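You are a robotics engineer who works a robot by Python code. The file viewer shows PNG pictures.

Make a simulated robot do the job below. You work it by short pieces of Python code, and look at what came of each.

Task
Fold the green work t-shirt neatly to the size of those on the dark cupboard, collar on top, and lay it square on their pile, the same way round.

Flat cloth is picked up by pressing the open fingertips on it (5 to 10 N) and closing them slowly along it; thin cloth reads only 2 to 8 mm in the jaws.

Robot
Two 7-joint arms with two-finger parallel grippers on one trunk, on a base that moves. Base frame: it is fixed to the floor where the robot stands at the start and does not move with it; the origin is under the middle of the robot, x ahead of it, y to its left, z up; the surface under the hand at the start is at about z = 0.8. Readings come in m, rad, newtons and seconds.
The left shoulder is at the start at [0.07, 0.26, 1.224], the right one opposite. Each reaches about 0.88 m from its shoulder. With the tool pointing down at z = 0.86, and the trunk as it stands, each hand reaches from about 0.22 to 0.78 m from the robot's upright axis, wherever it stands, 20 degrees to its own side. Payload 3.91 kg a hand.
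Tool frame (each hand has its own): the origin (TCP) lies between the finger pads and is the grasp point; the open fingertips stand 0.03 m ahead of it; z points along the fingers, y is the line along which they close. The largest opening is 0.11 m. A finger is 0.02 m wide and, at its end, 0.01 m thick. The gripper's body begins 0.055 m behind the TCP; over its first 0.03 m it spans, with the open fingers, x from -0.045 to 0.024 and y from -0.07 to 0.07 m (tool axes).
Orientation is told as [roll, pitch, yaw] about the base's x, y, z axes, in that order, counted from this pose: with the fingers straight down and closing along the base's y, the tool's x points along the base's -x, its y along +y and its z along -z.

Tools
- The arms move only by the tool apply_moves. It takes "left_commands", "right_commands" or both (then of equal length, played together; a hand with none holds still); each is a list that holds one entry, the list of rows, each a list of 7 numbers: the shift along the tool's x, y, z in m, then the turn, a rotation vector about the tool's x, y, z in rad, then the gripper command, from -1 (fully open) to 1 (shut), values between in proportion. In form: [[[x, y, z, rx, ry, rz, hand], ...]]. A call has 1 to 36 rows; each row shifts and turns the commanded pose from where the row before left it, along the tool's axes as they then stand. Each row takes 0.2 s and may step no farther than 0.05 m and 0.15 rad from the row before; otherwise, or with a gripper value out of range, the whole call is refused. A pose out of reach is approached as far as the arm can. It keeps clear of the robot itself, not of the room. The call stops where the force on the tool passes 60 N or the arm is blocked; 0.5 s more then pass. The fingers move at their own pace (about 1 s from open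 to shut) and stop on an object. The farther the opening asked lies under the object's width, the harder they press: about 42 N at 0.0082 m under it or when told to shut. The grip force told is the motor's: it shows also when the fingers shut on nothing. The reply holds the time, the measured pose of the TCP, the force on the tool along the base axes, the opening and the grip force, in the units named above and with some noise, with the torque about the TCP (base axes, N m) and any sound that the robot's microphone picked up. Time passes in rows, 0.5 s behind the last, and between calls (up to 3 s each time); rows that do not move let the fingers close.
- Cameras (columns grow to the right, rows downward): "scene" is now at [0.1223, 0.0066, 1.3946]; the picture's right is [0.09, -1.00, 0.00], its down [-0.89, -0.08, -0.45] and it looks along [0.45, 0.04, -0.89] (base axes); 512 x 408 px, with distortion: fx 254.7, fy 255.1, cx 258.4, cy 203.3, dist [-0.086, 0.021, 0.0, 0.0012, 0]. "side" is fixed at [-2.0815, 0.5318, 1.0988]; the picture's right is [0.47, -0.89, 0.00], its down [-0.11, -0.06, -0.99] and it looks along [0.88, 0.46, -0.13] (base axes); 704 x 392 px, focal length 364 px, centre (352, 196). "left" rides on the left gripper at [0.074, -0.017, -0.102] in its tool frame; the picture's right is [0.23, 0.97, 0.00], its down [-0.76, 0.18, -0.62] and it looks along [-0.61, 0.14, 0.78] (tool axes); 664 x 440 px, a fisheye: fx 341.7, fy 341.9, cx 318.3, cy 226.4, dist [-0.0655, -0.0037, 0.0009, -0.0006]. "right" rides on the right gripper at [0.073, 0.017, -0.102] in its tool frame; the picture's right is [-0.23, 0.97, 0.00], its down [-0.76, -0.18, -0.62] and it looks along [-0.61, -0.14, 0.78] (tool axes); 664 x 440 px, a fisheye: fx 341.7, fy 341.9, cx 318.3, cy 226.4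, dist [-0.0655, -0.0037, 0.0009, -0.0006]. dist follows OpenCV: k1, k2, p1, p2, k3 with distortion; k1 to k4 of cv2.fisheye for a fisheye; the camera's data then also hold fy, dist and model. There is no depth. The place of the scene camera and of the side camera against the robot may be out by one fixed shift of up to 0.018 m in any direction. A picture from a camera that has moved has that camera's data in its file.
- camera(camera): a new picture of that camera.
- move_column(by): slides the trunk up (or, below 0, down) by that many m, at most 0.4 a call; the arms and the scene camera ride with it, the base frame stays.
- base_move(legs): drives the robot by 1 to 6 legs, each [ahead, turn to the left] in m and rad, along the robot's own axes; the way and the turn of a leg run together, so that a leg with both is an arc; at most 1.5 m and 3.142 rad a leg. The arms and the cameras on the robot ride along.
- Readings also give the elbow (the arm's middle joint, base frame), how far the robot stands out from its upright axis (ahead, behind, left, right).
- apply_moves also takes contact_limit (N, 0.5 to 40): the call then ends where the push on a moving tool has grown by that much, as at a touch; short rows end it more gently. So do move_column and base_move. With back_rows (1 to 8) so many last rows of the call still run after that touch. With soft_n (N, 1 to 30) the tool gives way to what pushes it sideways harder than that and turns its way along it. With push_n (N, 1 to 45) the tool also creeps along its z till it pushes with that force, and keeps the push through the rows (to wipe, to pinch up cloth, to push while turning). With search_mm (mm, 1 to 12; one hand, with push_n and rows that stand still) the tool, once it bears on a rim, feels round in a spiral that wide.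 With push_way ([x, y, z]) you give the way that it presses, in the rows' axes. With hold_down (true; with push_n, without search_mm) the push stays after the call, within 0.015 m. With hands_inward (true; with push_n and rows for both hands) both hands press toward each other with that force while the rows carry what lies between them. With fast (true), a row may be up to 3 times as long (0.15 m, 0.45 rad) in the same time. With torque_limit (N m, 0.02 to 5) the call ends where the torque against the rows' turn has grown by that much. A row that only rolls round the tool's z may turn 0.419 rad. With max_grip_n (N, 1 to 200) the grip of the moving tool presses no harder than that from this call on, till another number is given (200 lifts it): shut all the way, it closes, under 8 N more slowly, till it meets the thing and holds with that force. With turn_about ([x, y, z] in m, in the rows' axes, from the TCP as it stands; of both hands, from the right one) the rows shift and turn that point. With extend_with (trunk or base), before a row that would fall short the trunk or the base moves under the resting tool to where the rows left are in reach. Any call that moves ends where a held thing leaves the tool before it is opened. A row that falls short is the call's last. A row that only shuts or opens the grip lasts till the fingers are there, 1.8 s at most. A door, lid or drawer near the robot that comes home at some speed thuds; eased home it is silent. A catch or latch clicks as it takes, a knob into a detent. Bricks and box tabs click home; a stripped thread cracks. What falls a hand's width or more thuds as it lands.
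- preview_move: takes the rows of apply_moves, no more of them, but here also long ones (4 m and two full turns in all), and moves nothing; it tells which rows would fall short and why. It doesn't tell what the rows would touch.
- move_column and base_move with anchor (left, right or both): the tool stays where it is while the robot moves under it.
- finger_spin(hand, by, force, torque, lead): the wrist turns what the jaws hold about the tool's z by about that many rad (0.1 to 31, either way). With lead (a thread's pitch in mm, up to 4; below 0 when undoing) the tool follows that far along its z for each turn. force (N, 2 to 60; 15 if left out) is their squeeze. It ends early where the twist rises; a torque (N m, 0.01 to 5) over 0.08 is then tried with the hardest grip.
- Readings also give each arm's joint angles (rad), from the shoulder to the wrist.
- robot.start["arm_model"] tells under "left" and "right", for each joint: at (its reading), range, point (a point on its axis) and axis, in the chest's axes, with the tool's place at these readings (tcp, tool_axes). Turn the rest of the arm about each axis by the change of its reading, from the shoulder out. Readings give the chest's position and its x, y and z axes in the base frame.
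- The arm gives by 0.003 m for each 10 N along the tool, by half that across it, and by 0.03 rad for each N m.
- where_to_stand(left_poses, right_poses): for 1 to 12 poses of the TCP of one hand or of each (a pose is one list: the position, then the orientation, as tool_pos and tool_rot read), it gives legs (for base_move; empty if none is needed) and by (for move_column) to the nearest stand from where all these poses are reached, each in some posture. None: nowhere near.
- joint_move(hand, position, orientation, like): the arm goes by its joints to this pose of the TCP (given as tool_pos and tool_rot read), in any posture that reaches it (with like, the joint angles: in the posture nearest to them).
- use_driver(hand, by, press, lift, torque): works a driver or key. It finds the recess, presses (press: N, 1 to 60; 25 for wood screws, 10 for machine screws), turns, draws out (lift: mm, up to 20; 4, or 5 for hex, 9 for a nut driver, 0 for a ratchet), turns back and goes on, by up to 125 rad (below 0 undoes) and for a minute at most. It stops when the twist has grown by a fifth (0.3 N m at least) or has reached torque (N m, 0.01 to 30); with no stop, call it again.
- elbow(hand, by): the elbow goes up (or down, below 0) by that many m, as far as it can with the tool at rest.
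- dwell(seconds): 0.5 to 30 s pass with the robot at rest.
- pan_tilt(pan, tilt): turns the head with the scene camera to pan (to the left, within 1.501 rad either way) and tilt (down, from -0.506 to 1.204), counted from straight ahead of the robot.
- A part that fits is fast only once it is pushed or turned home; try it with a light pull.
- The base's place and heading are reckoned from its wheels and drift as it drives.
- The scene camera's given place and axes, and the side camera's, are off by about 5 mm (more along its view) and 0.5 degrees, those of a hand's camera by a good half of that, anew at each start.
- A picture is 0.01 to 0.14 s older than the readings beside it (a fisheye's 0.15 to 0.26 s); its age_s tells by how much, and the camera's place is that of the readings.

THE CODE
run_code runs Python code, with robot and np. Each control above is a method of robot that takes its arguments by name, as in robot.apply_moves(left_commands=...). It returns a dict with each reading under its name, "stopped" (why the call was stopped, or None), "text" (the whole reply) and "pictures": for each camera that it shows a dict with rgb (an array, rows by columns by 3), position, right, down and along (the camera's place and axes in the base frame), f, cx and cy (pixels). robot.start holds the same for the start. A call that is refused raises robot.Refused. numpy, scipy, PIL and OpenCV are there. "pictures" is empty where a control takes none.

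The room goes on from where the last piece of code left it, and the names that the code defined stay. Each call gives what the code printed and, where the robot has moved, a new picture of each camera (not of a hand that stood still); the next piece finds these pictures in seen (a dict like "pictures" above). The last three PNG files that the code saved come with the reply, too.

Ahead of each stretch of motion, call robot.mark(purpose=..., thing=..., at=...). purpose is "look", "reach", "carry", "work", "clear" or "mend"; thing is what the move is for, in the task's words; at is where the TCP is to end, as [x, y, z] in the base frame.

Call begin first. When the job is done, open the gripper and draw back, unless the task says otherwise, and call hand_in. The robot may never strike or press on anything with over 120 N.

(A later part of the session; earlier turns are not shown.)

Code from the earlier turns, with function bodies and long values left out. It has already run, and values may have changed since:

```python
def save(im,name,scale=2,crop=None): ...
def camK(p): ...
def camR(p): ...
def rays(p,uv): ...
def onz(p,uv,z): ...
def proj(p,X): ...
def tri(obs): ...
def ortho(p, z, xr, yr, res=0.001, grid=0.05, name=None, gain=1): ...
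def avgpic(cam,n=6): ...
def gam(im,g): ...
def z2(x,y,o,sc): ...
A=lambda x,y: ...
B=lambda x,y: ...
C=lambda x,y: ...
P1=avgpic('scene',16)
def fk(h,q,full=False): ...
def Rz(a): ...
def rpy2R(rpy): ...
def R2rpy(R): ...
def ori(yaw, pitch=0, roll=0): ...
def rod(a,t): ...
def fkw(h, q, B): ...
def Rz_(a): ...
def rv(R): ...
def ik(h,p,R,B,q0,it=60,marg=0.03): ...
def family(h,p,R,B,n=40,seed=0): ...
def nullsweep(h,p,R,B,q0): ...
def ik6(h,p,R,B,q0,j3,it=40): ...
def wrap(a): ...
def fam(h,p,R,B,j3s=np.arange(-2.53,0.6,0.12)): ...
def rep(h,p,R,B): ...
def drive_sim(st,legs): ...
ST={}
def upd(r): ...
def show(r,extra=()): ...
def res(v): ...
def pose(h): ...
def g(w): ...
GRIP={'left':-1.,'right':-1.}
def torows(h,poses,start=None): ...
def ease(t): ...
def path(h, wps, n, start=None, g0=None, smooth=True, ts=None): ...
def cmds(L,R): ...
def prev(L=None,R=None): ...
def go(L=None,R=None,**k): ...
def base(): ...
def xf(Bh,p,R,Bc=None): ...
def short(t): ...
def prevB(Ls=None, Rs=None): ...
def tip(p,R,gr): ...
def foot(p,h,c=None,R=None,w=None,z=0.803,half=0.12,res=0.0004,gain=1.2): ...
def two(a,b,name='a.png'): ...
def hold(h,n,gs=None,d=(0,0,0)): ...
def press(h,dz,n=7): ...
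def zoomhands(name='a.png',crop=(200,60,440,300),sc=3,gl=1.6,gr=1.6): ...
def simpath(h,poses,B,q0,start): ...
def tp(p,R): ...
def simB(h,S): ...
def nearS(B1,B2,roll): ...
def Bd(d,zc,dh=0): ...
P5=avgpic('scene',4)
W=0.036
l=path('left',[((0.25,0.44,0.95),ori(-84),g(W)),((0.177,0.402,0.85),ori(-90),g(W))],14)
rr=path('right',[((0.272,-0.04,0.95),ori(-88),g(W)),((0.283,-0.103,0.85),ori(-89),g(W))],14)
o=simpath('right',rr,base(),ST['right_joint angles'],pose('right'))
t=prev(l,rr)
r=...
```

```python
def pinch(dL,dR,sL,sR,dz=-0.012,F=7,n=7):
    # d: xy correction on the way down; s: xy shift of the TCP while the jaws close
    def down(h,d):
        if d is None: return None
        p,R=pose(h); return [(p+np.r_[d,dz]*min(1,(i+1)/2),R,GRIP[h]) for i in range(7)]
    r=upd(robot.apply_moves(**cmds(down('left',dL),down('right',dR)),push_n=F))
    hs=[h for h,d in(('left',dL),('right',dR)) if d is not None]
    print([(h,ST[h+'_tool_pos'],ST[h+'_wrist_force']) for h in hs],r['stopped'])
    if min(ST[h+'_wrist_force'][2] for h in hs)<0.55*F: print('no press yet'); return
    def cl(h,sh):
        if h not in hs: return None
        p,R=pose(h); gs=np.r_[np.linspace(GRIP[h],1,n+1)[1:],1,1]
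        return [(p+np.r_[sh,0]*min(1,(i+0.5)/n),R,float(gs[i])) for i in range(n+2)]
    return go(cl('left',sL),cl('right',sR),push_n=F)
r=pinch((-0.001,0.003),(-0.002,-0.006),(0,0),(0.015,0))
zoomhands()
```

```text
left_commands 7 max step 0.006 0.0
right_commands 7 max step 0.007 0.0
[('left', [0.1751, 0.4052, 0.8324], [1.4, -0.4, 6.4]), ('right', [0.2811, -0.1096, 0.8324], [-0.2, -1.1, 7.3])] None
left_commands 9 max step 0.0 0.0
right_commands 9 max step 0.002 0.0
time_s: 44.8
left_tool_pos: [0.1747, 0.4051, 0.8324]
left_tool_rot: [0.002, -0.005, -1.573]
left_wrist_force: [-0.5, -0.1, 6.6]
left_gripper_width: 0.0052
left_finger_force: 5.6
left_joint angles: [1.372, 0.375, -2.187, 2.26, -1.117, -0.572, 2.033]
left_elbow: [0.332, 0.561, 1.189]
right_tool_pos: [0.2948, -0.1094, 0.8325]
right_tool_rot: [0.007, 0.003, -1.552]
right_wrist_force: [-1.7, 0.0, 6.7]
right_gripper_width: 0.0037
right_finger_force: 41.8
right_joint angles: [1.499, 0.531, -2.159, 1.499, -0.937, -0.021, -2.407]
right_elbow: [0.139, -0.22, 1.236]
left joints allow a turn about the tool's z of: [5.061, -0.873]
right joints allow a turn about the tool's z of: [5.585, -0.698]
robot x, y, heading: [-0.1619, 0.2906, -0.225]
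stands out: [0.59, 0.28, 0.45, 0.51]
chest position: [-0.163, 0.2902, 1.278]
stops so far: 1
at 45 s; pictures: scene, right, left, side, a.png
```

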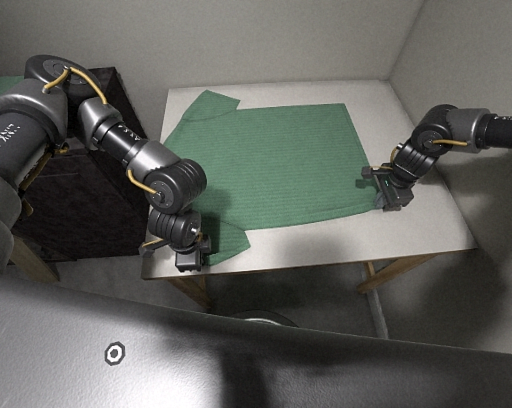

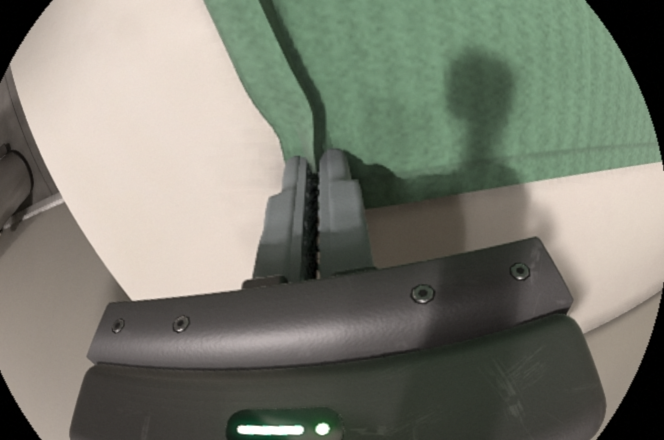

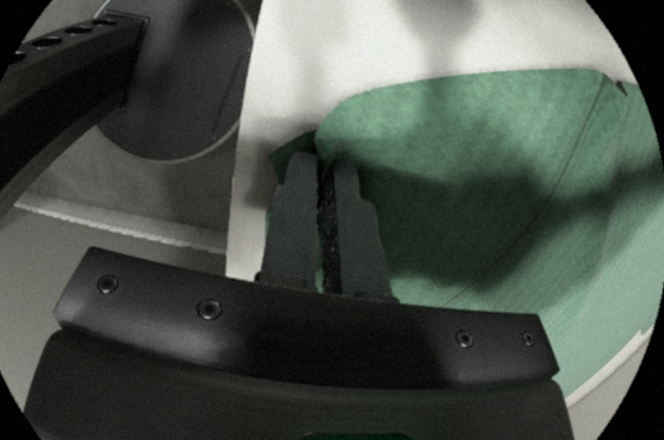

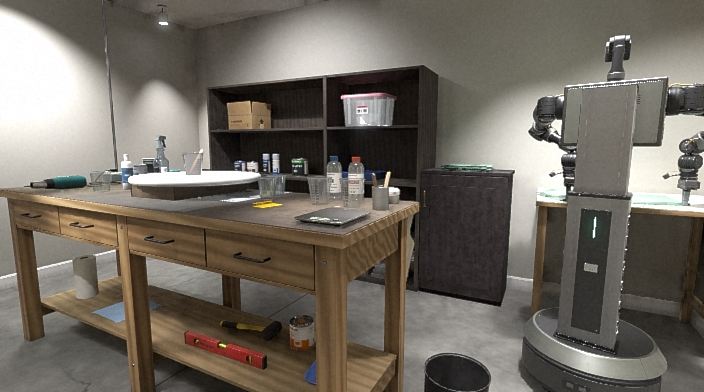

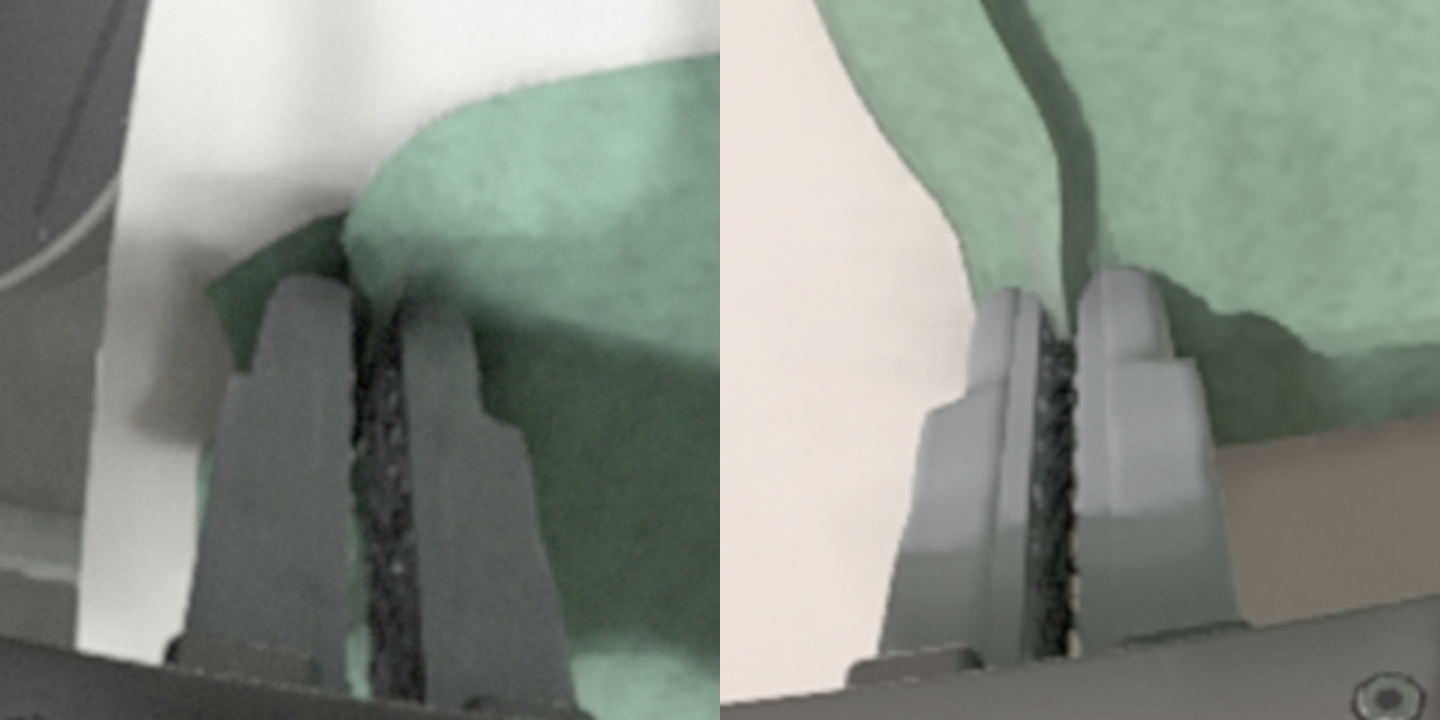

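```python
robot.mark(purpose='work',thing='the green t-shirt (fold the near side in)',at=[0.55,0.41,0.85])
Ro=ori(-90); Rr_=ori(-89)
ts=[0,0.2,0.6,1]
l=path('left',[tip((0.166,0.398,0.845),Ro,1),tip((0.228,0.399,0.948),Ro,1),tip((0.36,0.403,0.993),Ro,1)],16,ts=ts)
rr=path('right',[tip((0.299,-0.11,0.82),Rr_,1),tip((0.324,-0.109,0.857),Rr_,1),tip((0.376,-0.107,0.874),Rr_,1)],16,ts=ts)
t=prev(l,rr)
if 'every row' in t:
    r=go(l,rr)
    save(gam(avgpic('scene',4)['rgb'],1.3),'a.png',4,(120,60,440,300))
```

```text
left_commands 16 max step 0.026 0.002
right_commands 16 max step 0.009 0.002
PREVIEW: every row is in reach
left_commands 16 max step 0.026 0.002
right_commands 16 max step 0.009 0.002
time_s: 48.5
left_tool_pos: [0.3612, 0.4023, 1.0199]
left_tool_rot: [0.0, 0.003, -1.571]
left_wrist_force: [-0.5, -0.6, -0.1]
left_gripper_width: 0.0048
left_finger_force: 4.6
left_joint angles: [1.871, 0.539, -2.021, 1.976, -1.208, 0.122, 1.625]
left_elbow: [0.322, 0.62, 1.366]
right_tool_pos: [0.3775, -0.1064, 0.9007]
right_tool_rot: [-0.01, -0.003, -1.552]
right_wrist_force: [-0.1, -0.4, -0.5]
right_gripper_width: 0.0037
right_finger_force: 41.8
right_joint angles: [1.602, 0.37, -2.147, 1.204, -1.056, 0.223, -2.505]
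right_elbow: [0.176, -0.17, 1.273]
left joints allow a turn about the tool's z of: [4.712, -1.396]
right joints allow a turn about the tool's z of: [5.76, -0.698]
robot x, y, heading: [-0.1619, 0.2906, -0.225]
stands out: [0.68, 0.28, 0.51, 0.46]
chest position: [-0.1615, 0.2899, 1.2786]
stops so far: 1
at 48 s; pictures: scene, right, left, side, a.png
```

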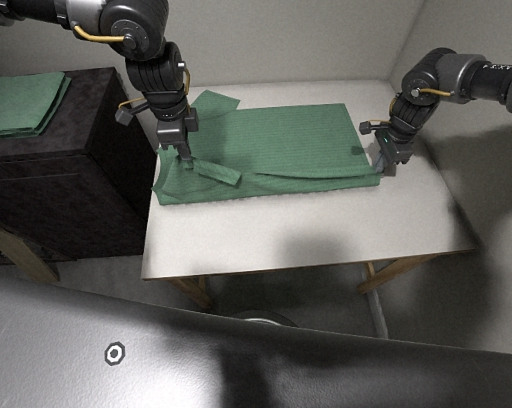

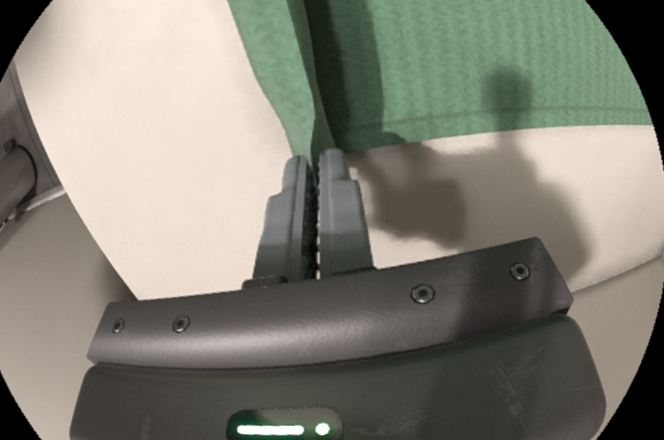

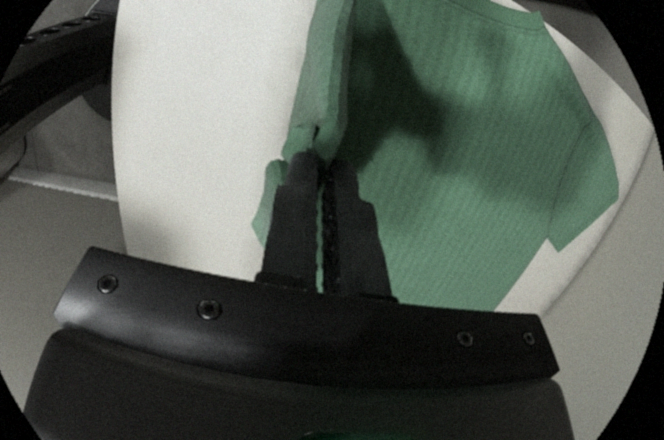

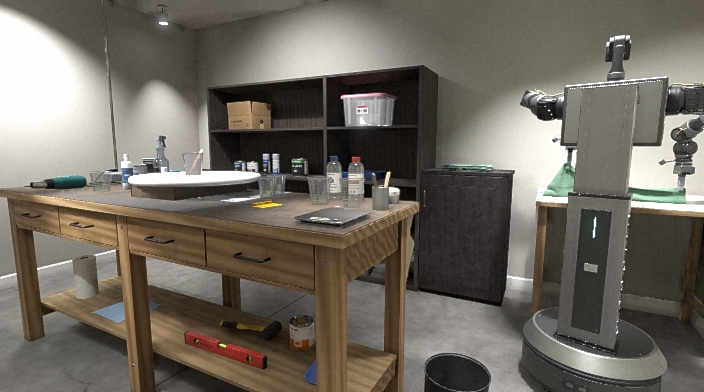

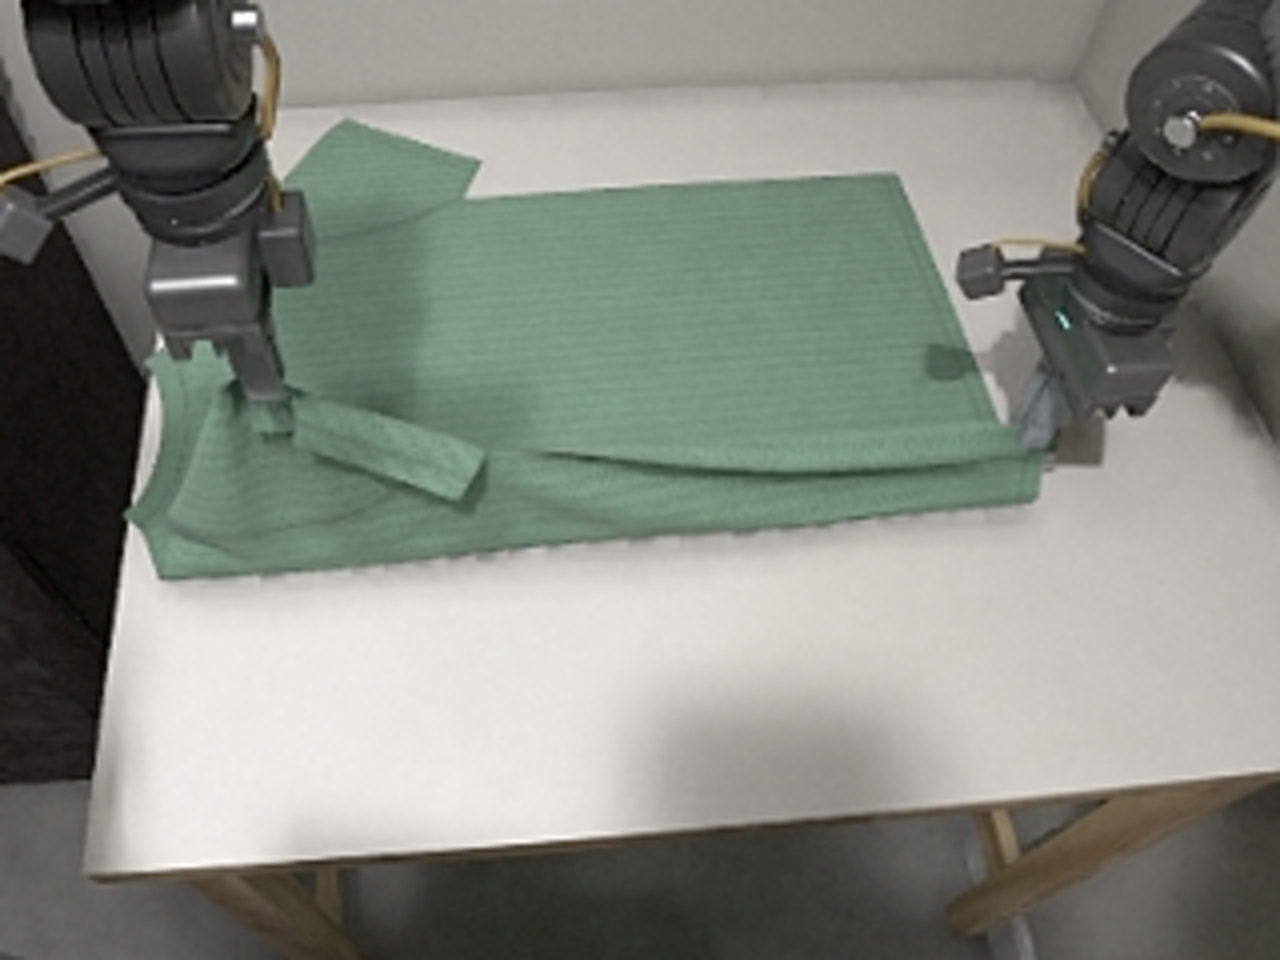

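```python
r=upd(robot.base_move(legs=[[0.095,0]],anchor='both')); print(r['stopped'],ST['robot x, y, heading'],ST['right_elbow'],ST['left_tool_pos'],ST['right_tool_pos'],ST['left_finger_force'])
ts=[0,0.55,1]
l=path('left',[tip((0.475,0.406,0.935),ori(-89,0,-12),1),tip((0.538,0.409,0.832),ori(-88,0,-22),1)],14,ts=ts)
rr=path('right',[tip((0.412,-0.106,0.852),ori(-89,0,-12),1),tip((0.434,-0.105,0.824),ori(-88,0,-22),1)],14,ts=ts)
t=prev(l,rr)
if 'every row' in t and not r['stopped']:
    r=go(l,rr)
    P6=avgpic('scene',4)
    ortho(P6,0.82,(0.2,0.95),(-0.25,0.65),res=0.0008,name='a.png',gain=1.4)
```

```text
None [-0.0704, 0.2714, -0.223] [0.2289, -0.246, 1.28] [0.3601, 0.4025, 1.0201] [0.3775, -0.1059, 0.9004] 4.4
left_commands 14 max step 0.022 0.034
right_commands 14 max step 0.007 0.034
PREVIEW: every row is in reach
left_commands 14 max step 0.022 0.034
right_commands 14 max step 0.007 0.034
time_s: 55.3
left_tool_pos: [0.5485, 0.4092, 0.8604]
left_tool_rot: [-0.384, 0.0, -1.536]
left_wrist_force: [-0.5, 0.1, 0.1]
left_gripper_width: 0.0048
left_finger_force: 4.0
left_joint angles: [1.487, 0.215, -2.351, 0.815, -1.138, 0.766, 0.904]
left_elbow: [0.43, 0.482, 1.2251]
right_tool_pos: [0.444, -0.1034, 0.8522]
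right_tool_rot: [-0.382, 0.003, -1.538]
right_wrist_force: [0.8, 0.0, 0.2]
right_gripper_width: 0.0037
right_finger_force: 42.1
right_joint angles: [1.391, -0.042, -2.564, 0.475, -1.279, 0.887, -2.838]
right_elbow: [0.304, -0.05, 1.185]
left joints allow a turn about the tool's z of: [4.014, -2.443]
right joints allow a turn about the tool's z of: [5.76, -0.175]
robot x, y, heading: [-0.0705, 0.2714, -0.223]
stands out: [0.72, 0.28, 0.4, 0.32]
chest position: [-0.0704, 0.2688, 1.2779]
stops so far: 1
at 55 s; pictures: scene, right, left, side, a.png
```

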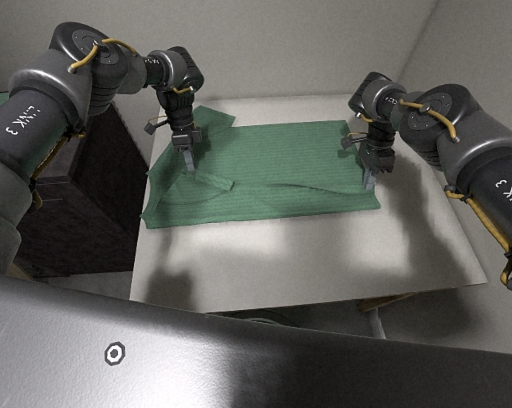

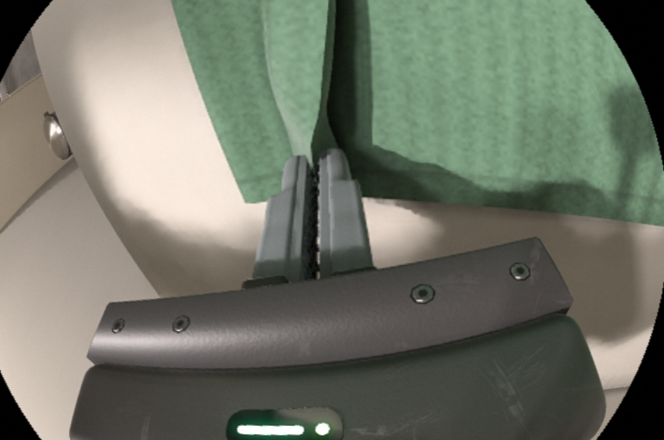

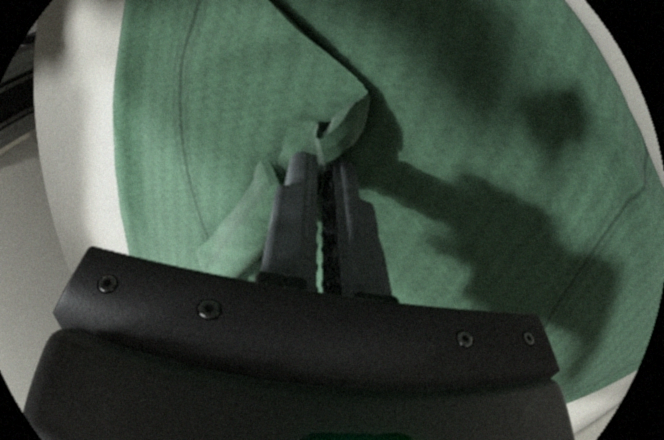

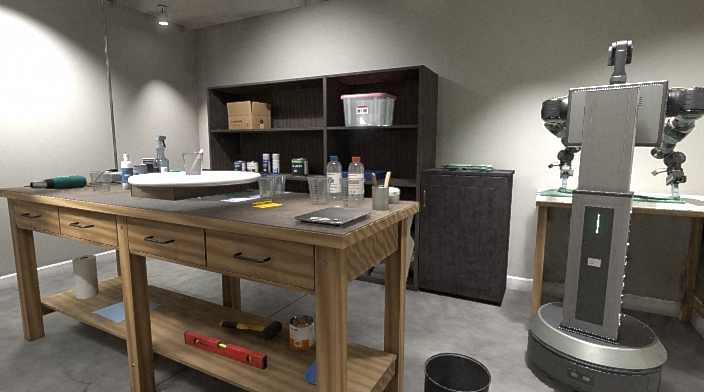

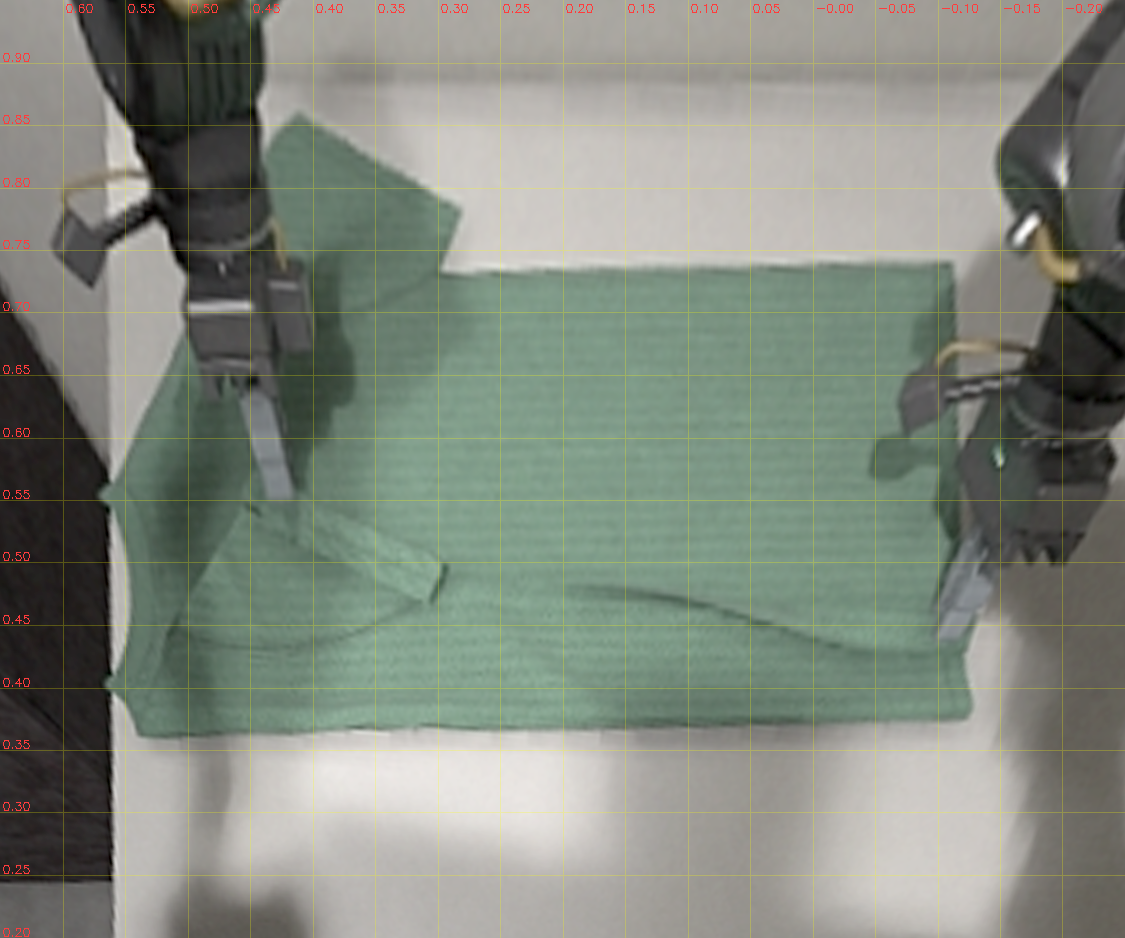

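```python
robot.mark(purpose='clear',thing='the green t-shirt (near side)',at=[0.58,0.42,0.96])
def release(h,w=0.06,n=3):
    p,R=pose(h); return [(p,R,g(0.003+(w-0.003)*min(1,(k+1)/(n-1)))) for k in range(n)]
l=release('left'); rr=release('right')
l+=path('left',[tip((0.545,0.41,0.875),ori(-89,0,-12),g(0.06)),tip((0.58,0.43,0.94),ori(-89,0,0),g(0.036))],10,start=l[-1][:2],g0=g(0.06))
rr+=path('right',[tip((0.44,-0.105,0.868),ori(-89,0,-12),g(0.06)),tip((0.49,-0.10,0.93),ori(-89,0,5),g(0.036))],10,start=rr[-1][:2],g0=g(0.06))
o=simpath('right',rr,base(),ST['right_joint angles'],pose('right')); print('elbow y',min(x[2][3][1] for x in o))
t=prev(l,rr)
if 'every row' in t:
    r=go(l,rr)
    P6=avgpic('scene',4)
    ortho(P6,0.816,(0.2,0.95),(-0.25,0.65),res=0.0008,name='a.png',gain=1.4)
```

```text
elbow y -0.2058686625751485
left_commands 13 max step 0.015 0.05
right_commands 13 max step 0.014 0.058
PREVIEW: every row is in reach
left_commands 13 max step 0.015 0.05
right_commands 13 max step 0.014 0.058
time_s: 59.4
left_tool_pos: [0.5801, 0.4302, 0.9702]
left_tool_rot: [-0.002, 0.002, -1.555]
left_wrist_force: [-0.4, -0.4, 0.0]
left_gripper_width: 0.0359
left_finger_force: 0.0
left_joint angles: [1.733, 0.513, -2.086, 1.379, -1.169, 0.22, 1.112]
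left_elbow: [0.424, 0.59, 1.318]
right_tool_pos: [0.4878, -0.1008, 0.9599]
right_tool_rot: [0.087, -0.005, -1.552]
right_wrist_force: [0.2, -0.7, -0.1]
right_gripper_width: 0.0355
right_finger_force: 0.1
right_joint angles: [1.682, 0.393, -2.033, 1.319, -1.122, 0.141, -2.433]
right_elbow: [0.263, -0.197, 1.304]
left joints allow a turn about the tool's z of: [4.189, -1.92]
right joints allow a turn about the tool's z of: [5.585, -0.698]
robot x, y, heading: [-0.0706, 0.2714, -0.223]
stands out: [0.68, 0.28, 0.5, 0.46]
chest position: [-0.0706, 0.2685, 1.278]
stops so far: 1
at 59 s; pictures: scene, right, left, side, a.png
```

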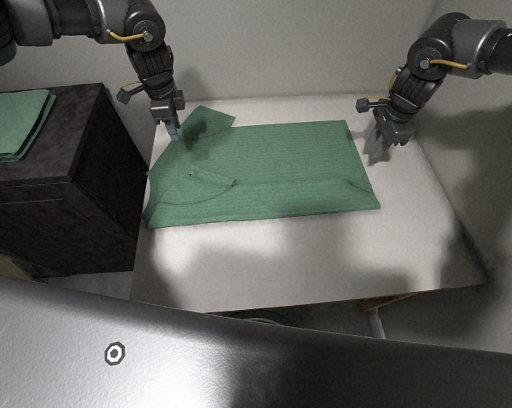

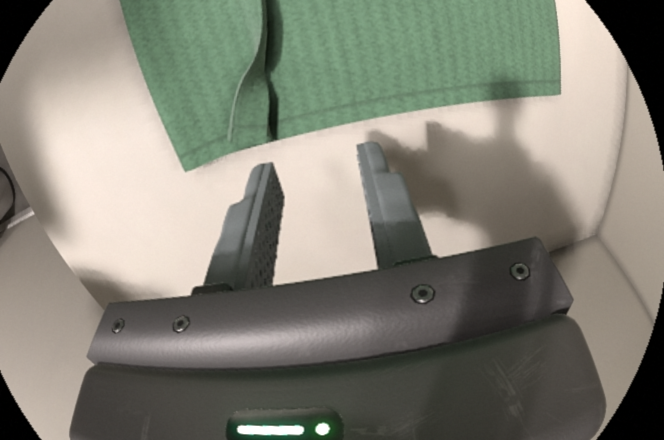

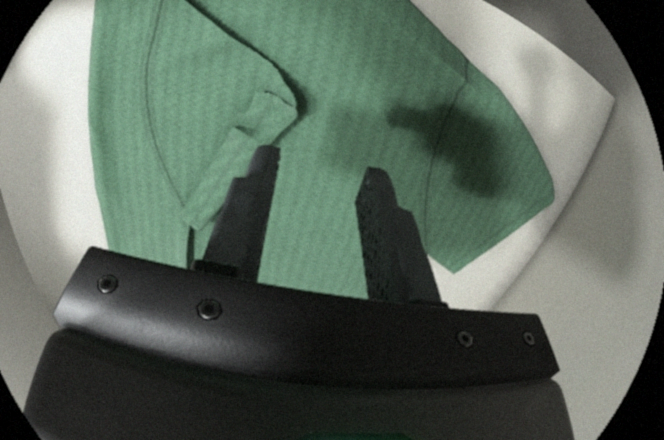

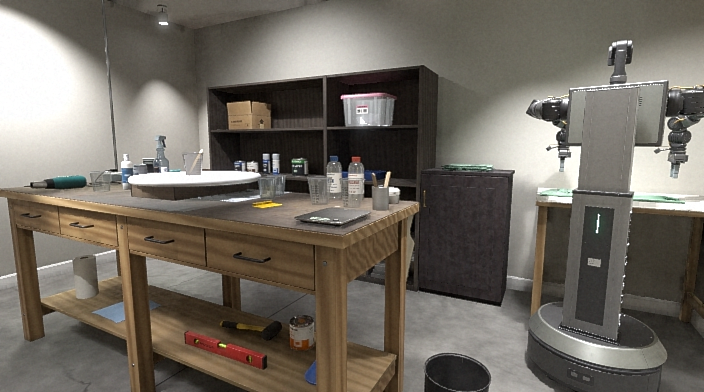

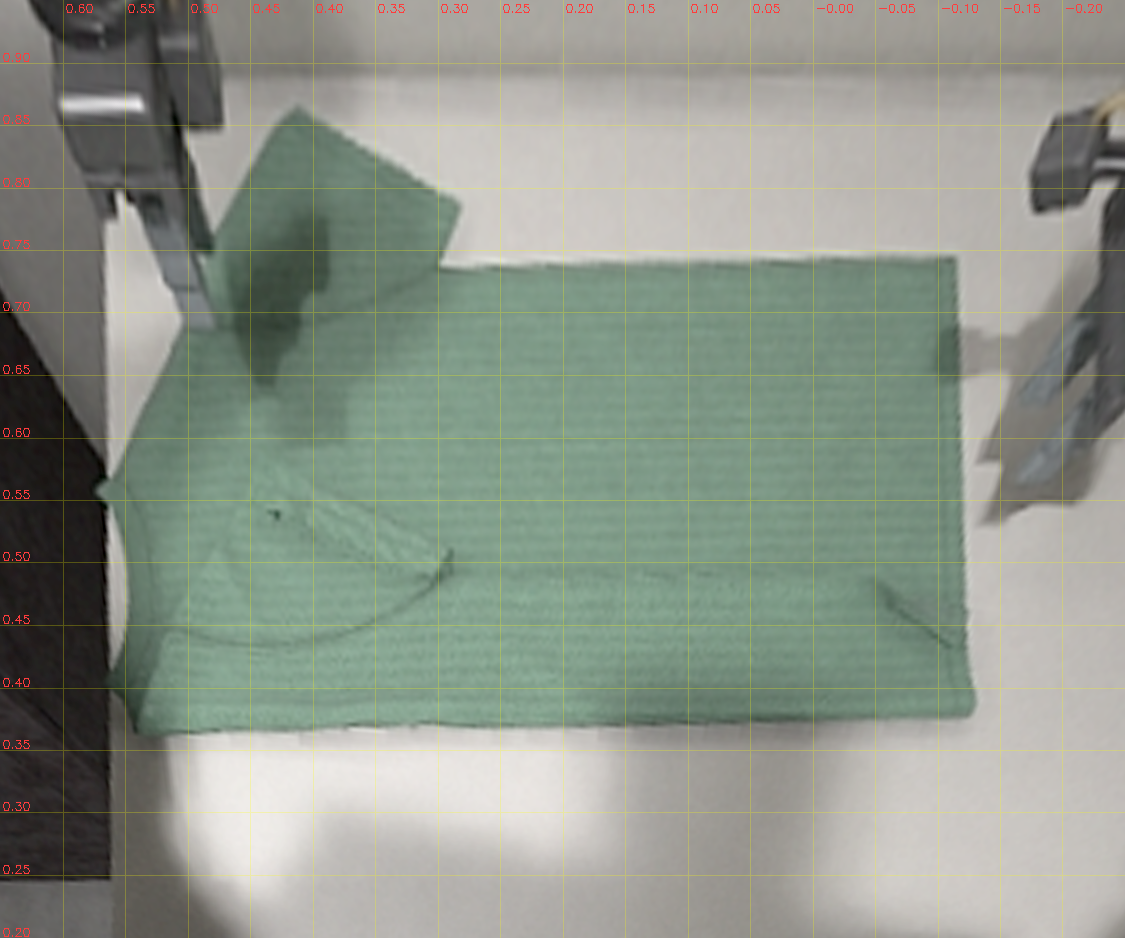

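```python
L6=avgpic('left',10); R6=avgpic('right',6)
two(ortho(L6,0.81,(0.40,0.66),(0.26,0.52),res=0.0004,grid=0.02,gain=1.6),ortho(R6,0.808,(0.34,0.60),(-0.18,0.08),res=0.0004,grid=0.02,gain=1.1))
save(gam(L6['rgb'],1.5),'b.png',5,(130,20,340,260))
save(gam(R6['rgb'],1.0),'c.png',5,(150,0,360,190))
```

```text
at 59 s; pictures: a.png, b.png, c.png
```

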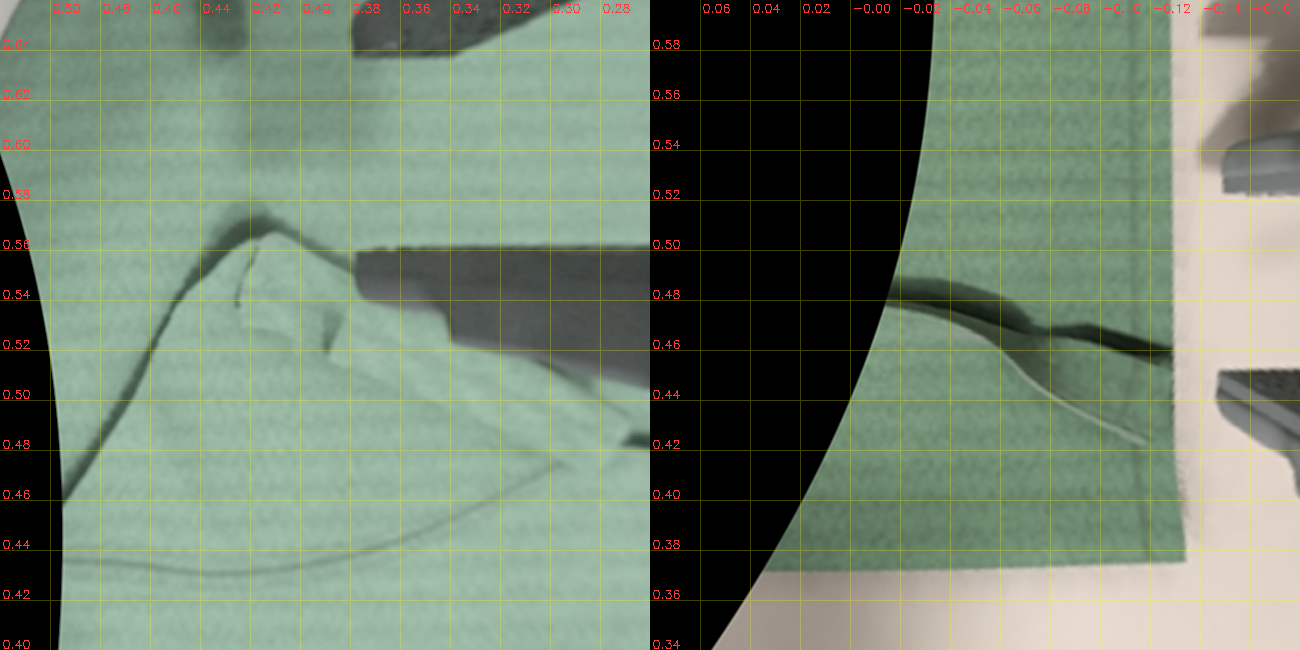

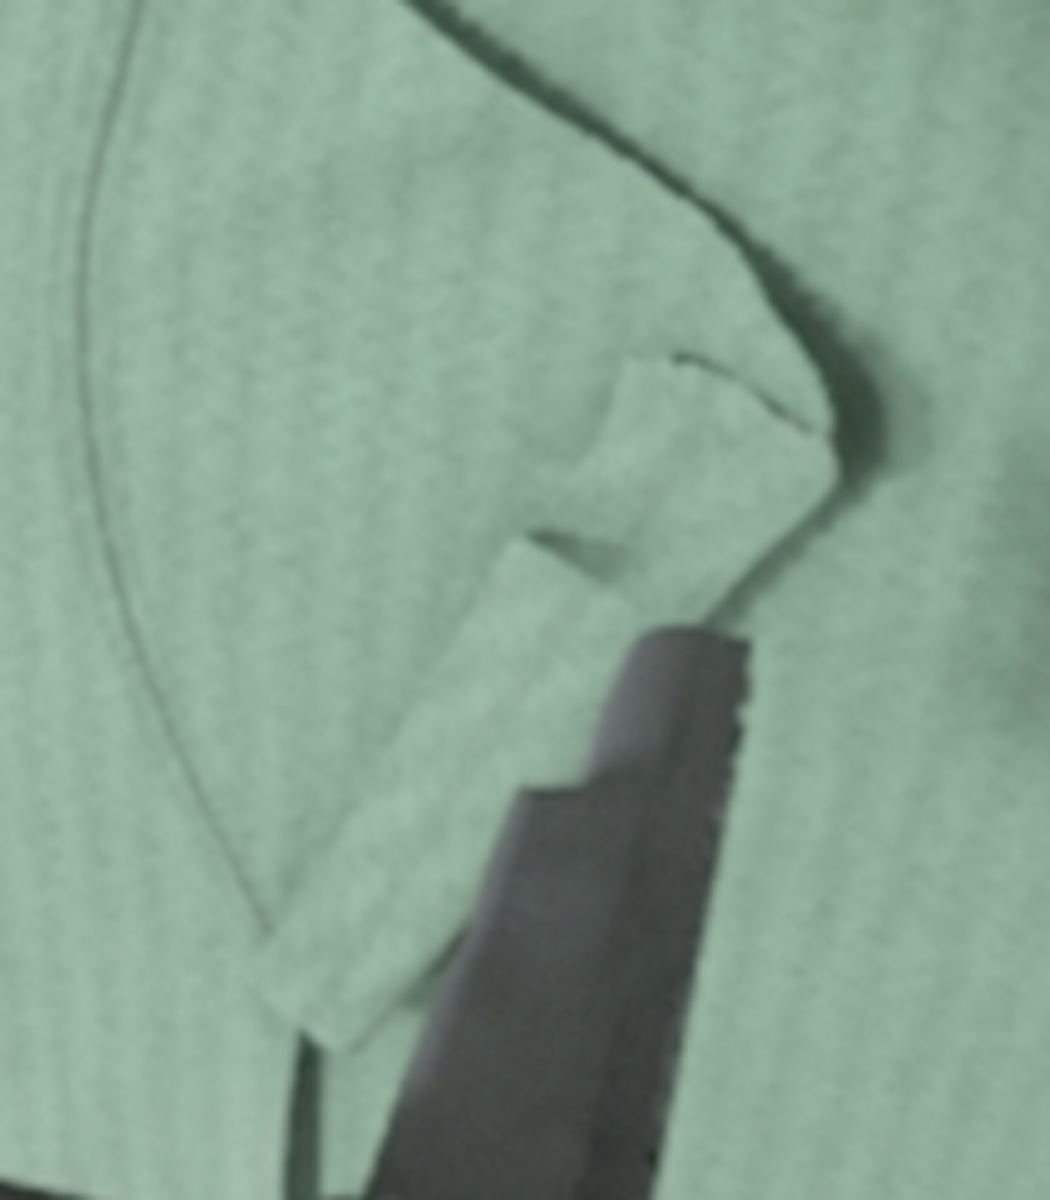

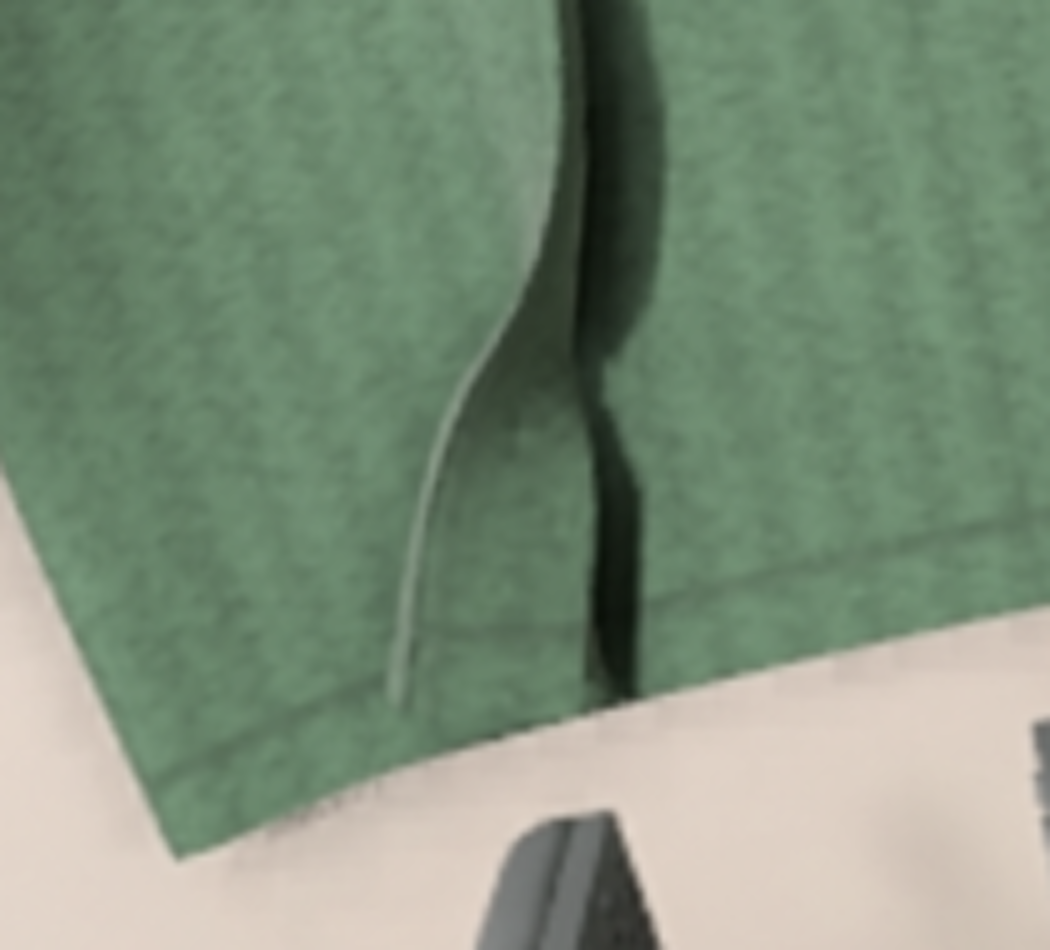

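```python
robot.mark(purpose='work',thing='the green t-shirt (smooth cuff and hem corner)',at=[0.56,0.325,0.84])
Ro=ori(-30); Rq=ori(-89)
l=path('left',[tip((0.485,0.375,0.86),ori(-40),g(0.075)),tip((0.478,0.370,0.812),Ro,g(0.075))],13)
rr=path('right',[tip((0.455,-0.10,0.86),Rq,g(0.08)),tip((0.452,-0.10,0.812),Rq,g(0.08))],13)
l+=path('left',[tip((0.485,0.366,0.8085),Ro,g(0.075)),tip((0.56,0.323,0.8085),Ro,g(0.075)),tip((0.575,0.315,0.83),Ro,g(0.075))],10,start=l[-1][:2],g0=g(0.075))
rr+=path('right',[tip((0.459,-0.10,0.809),Rq,g(0.08)),tip((0.535,-0.10,0.809),Rq,g(0.08)),tip((0.55,-0.10,0.83),ori(-89,0,4),g(0.08))],10,start=rr[-1][:2],g0=g(0.08))
l+=path('left',[tip((0.60,0.40,0.93),ori(-70),g(0.036))],8,start=l[-1][:2],g0=g(0.075))
rr+=path('right',[tip((0.57,-0.10,0.92),ori(-89,0,10),g(0.036))],8,start=rr[-1][:2],g0=g(0.08))
o=simpath('right',rr,base(),ST['right_joint angles'],pose('right')); print('elbow y',min(x[2][3][1] for x in o))
t=prev(l,rr)
if 'every row' in t:
    r=go(l,rr)
    P6=avgpic('scene',4)
    ortho(P6,0.816,(0.2,0.95),(-0.25,0.65),res=0.0008,name='a.png',gain=1.4)
```

```text
elbow y -0.2013851902790311
left_commands 31 max step 0.021 0.108
right_commands 31 max step 0.015 0.027
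PREVIEW: every row is in reach
left_commands 31 max step 0.021 0.108
right_commands 31 max step 0.015 0.027
time_s: 66.1
left_tool_pos: [0.5997, 0.4001, 0.9605]
left_tool_rot: [0.007, -0.002, -1.218]
left_wrist_force: [0.2, -0.1, -0.1]
left_gripper_width: 0.0355
left_finger_force: 0.0
left_joint angles: [1.707, 0.408, -2.115, 1.239, -1.138, 0.267, 1.435]
left_elbow: [0.431, 0.55, 1.31]
right_tool_pos: [0.5648, -0.0999, 0.9492]
right_tool_rot: [0.175, 0.0, -1.552]
right_wrist_force: [0.2, -0.3, -0.3]
right_gripper_width: 0.0359
right_finger_force: 0.0
right_joint angles: [1.621, 0.223, -2.091, 0.911, -1.028, 0.257, -2.595]
right_elbow: [0.293, -0.14, 1.28]
left joints allow a turn about the tool's z of: [4.538, -1.745]
right joints allow a turn about the tool's z of: [6.109, -0.698]
robot x, y, heading: [-0.0706, 0.2714, -0.223]
stands out: [0.75, 0.28, 0.47, 0.4]
chest position: [-0.0706, 0.2688, 1.2769]
stops so far: 1
at 66 s; pictures: scene, right, left, side, a.png
```

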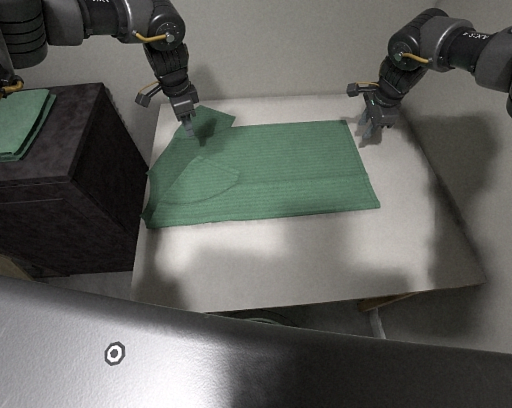

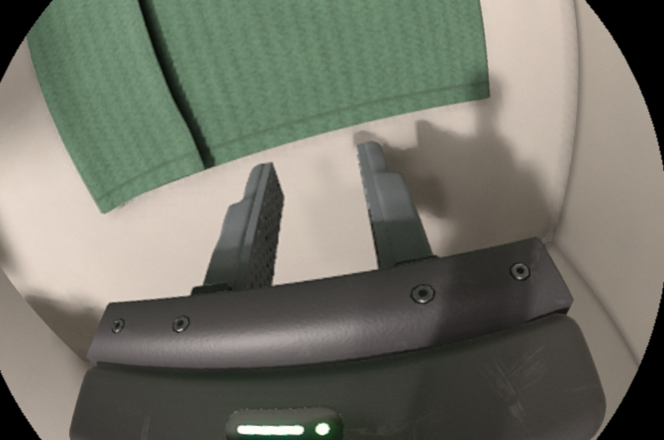

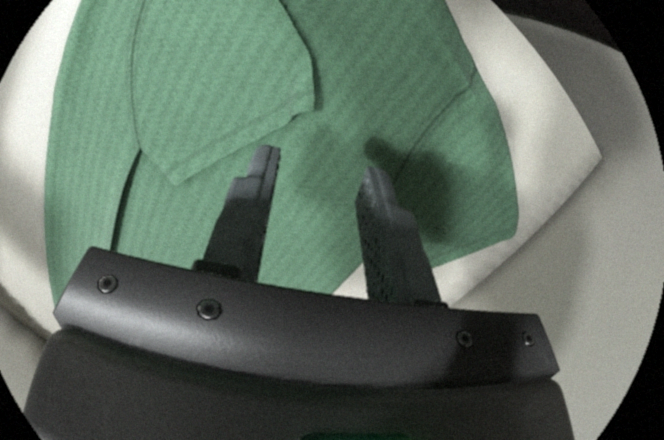

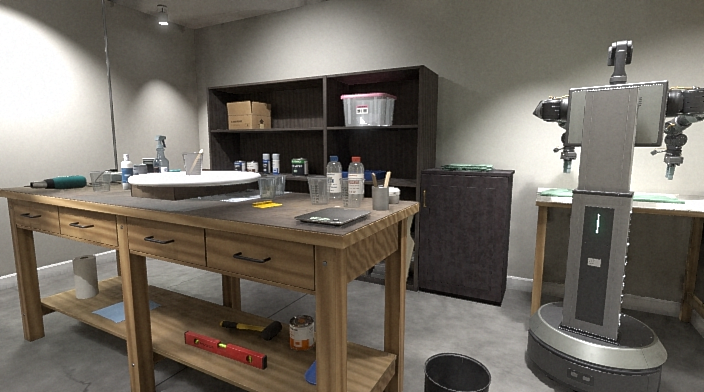

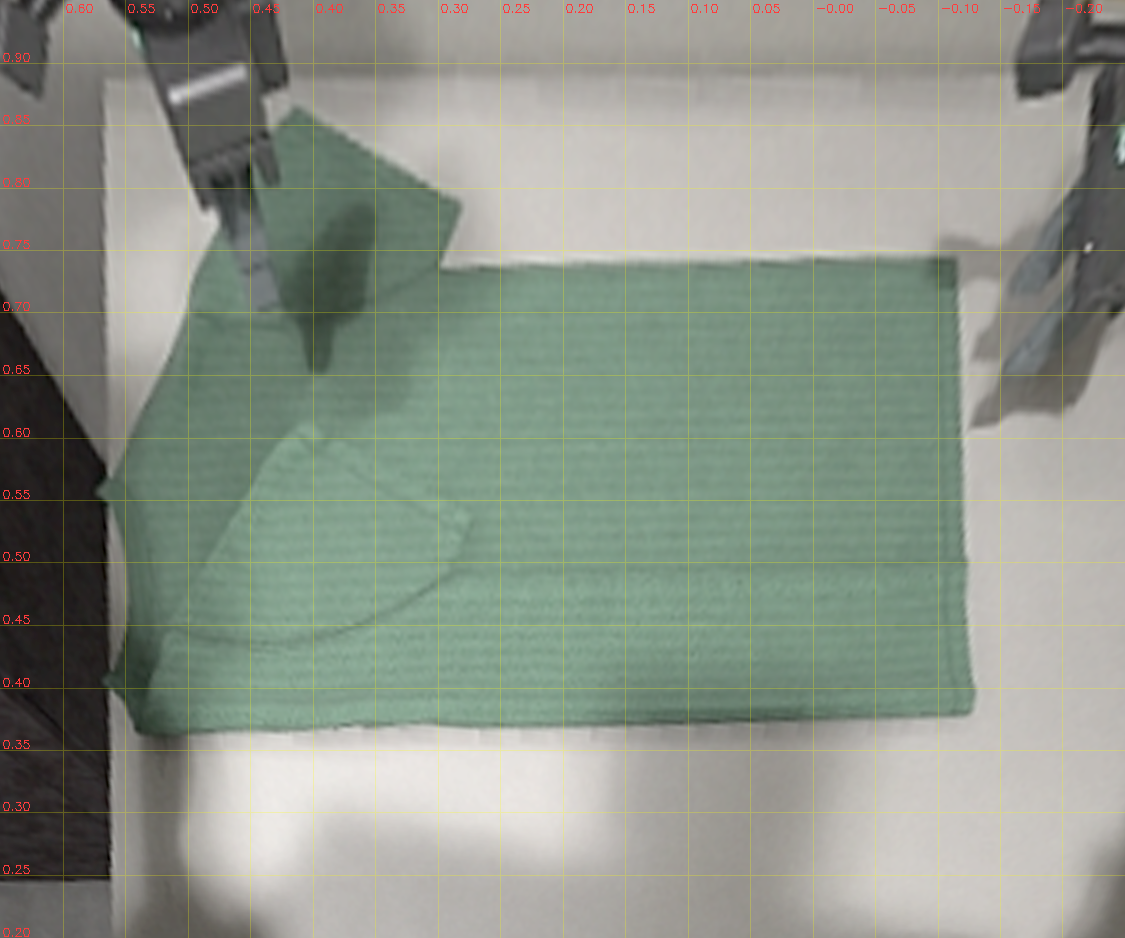

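```python
robot.mark(purpose='look',thing='the pile on the dark cupboard',at=ST['left_tool_pos'])
upd(robot.pan_tilt(pan=0.85,tilt=0.8))
P7=avgpic('scene',12)
save(gam(P7['rgb'],1.4),'a.png',2.5)
a=ortho(P7,0.972,(0.42,0.9),(0.68,1.3),res=0.0008,gain=1.4); b=ortho(P1,0.972,(0.42,0.9),(0.68,1.3),res=0.0008,gain=1.4)
two(a,b,'b.png')
```

```text
at 68 s; pictures: scene, side, a.png, b.png
```

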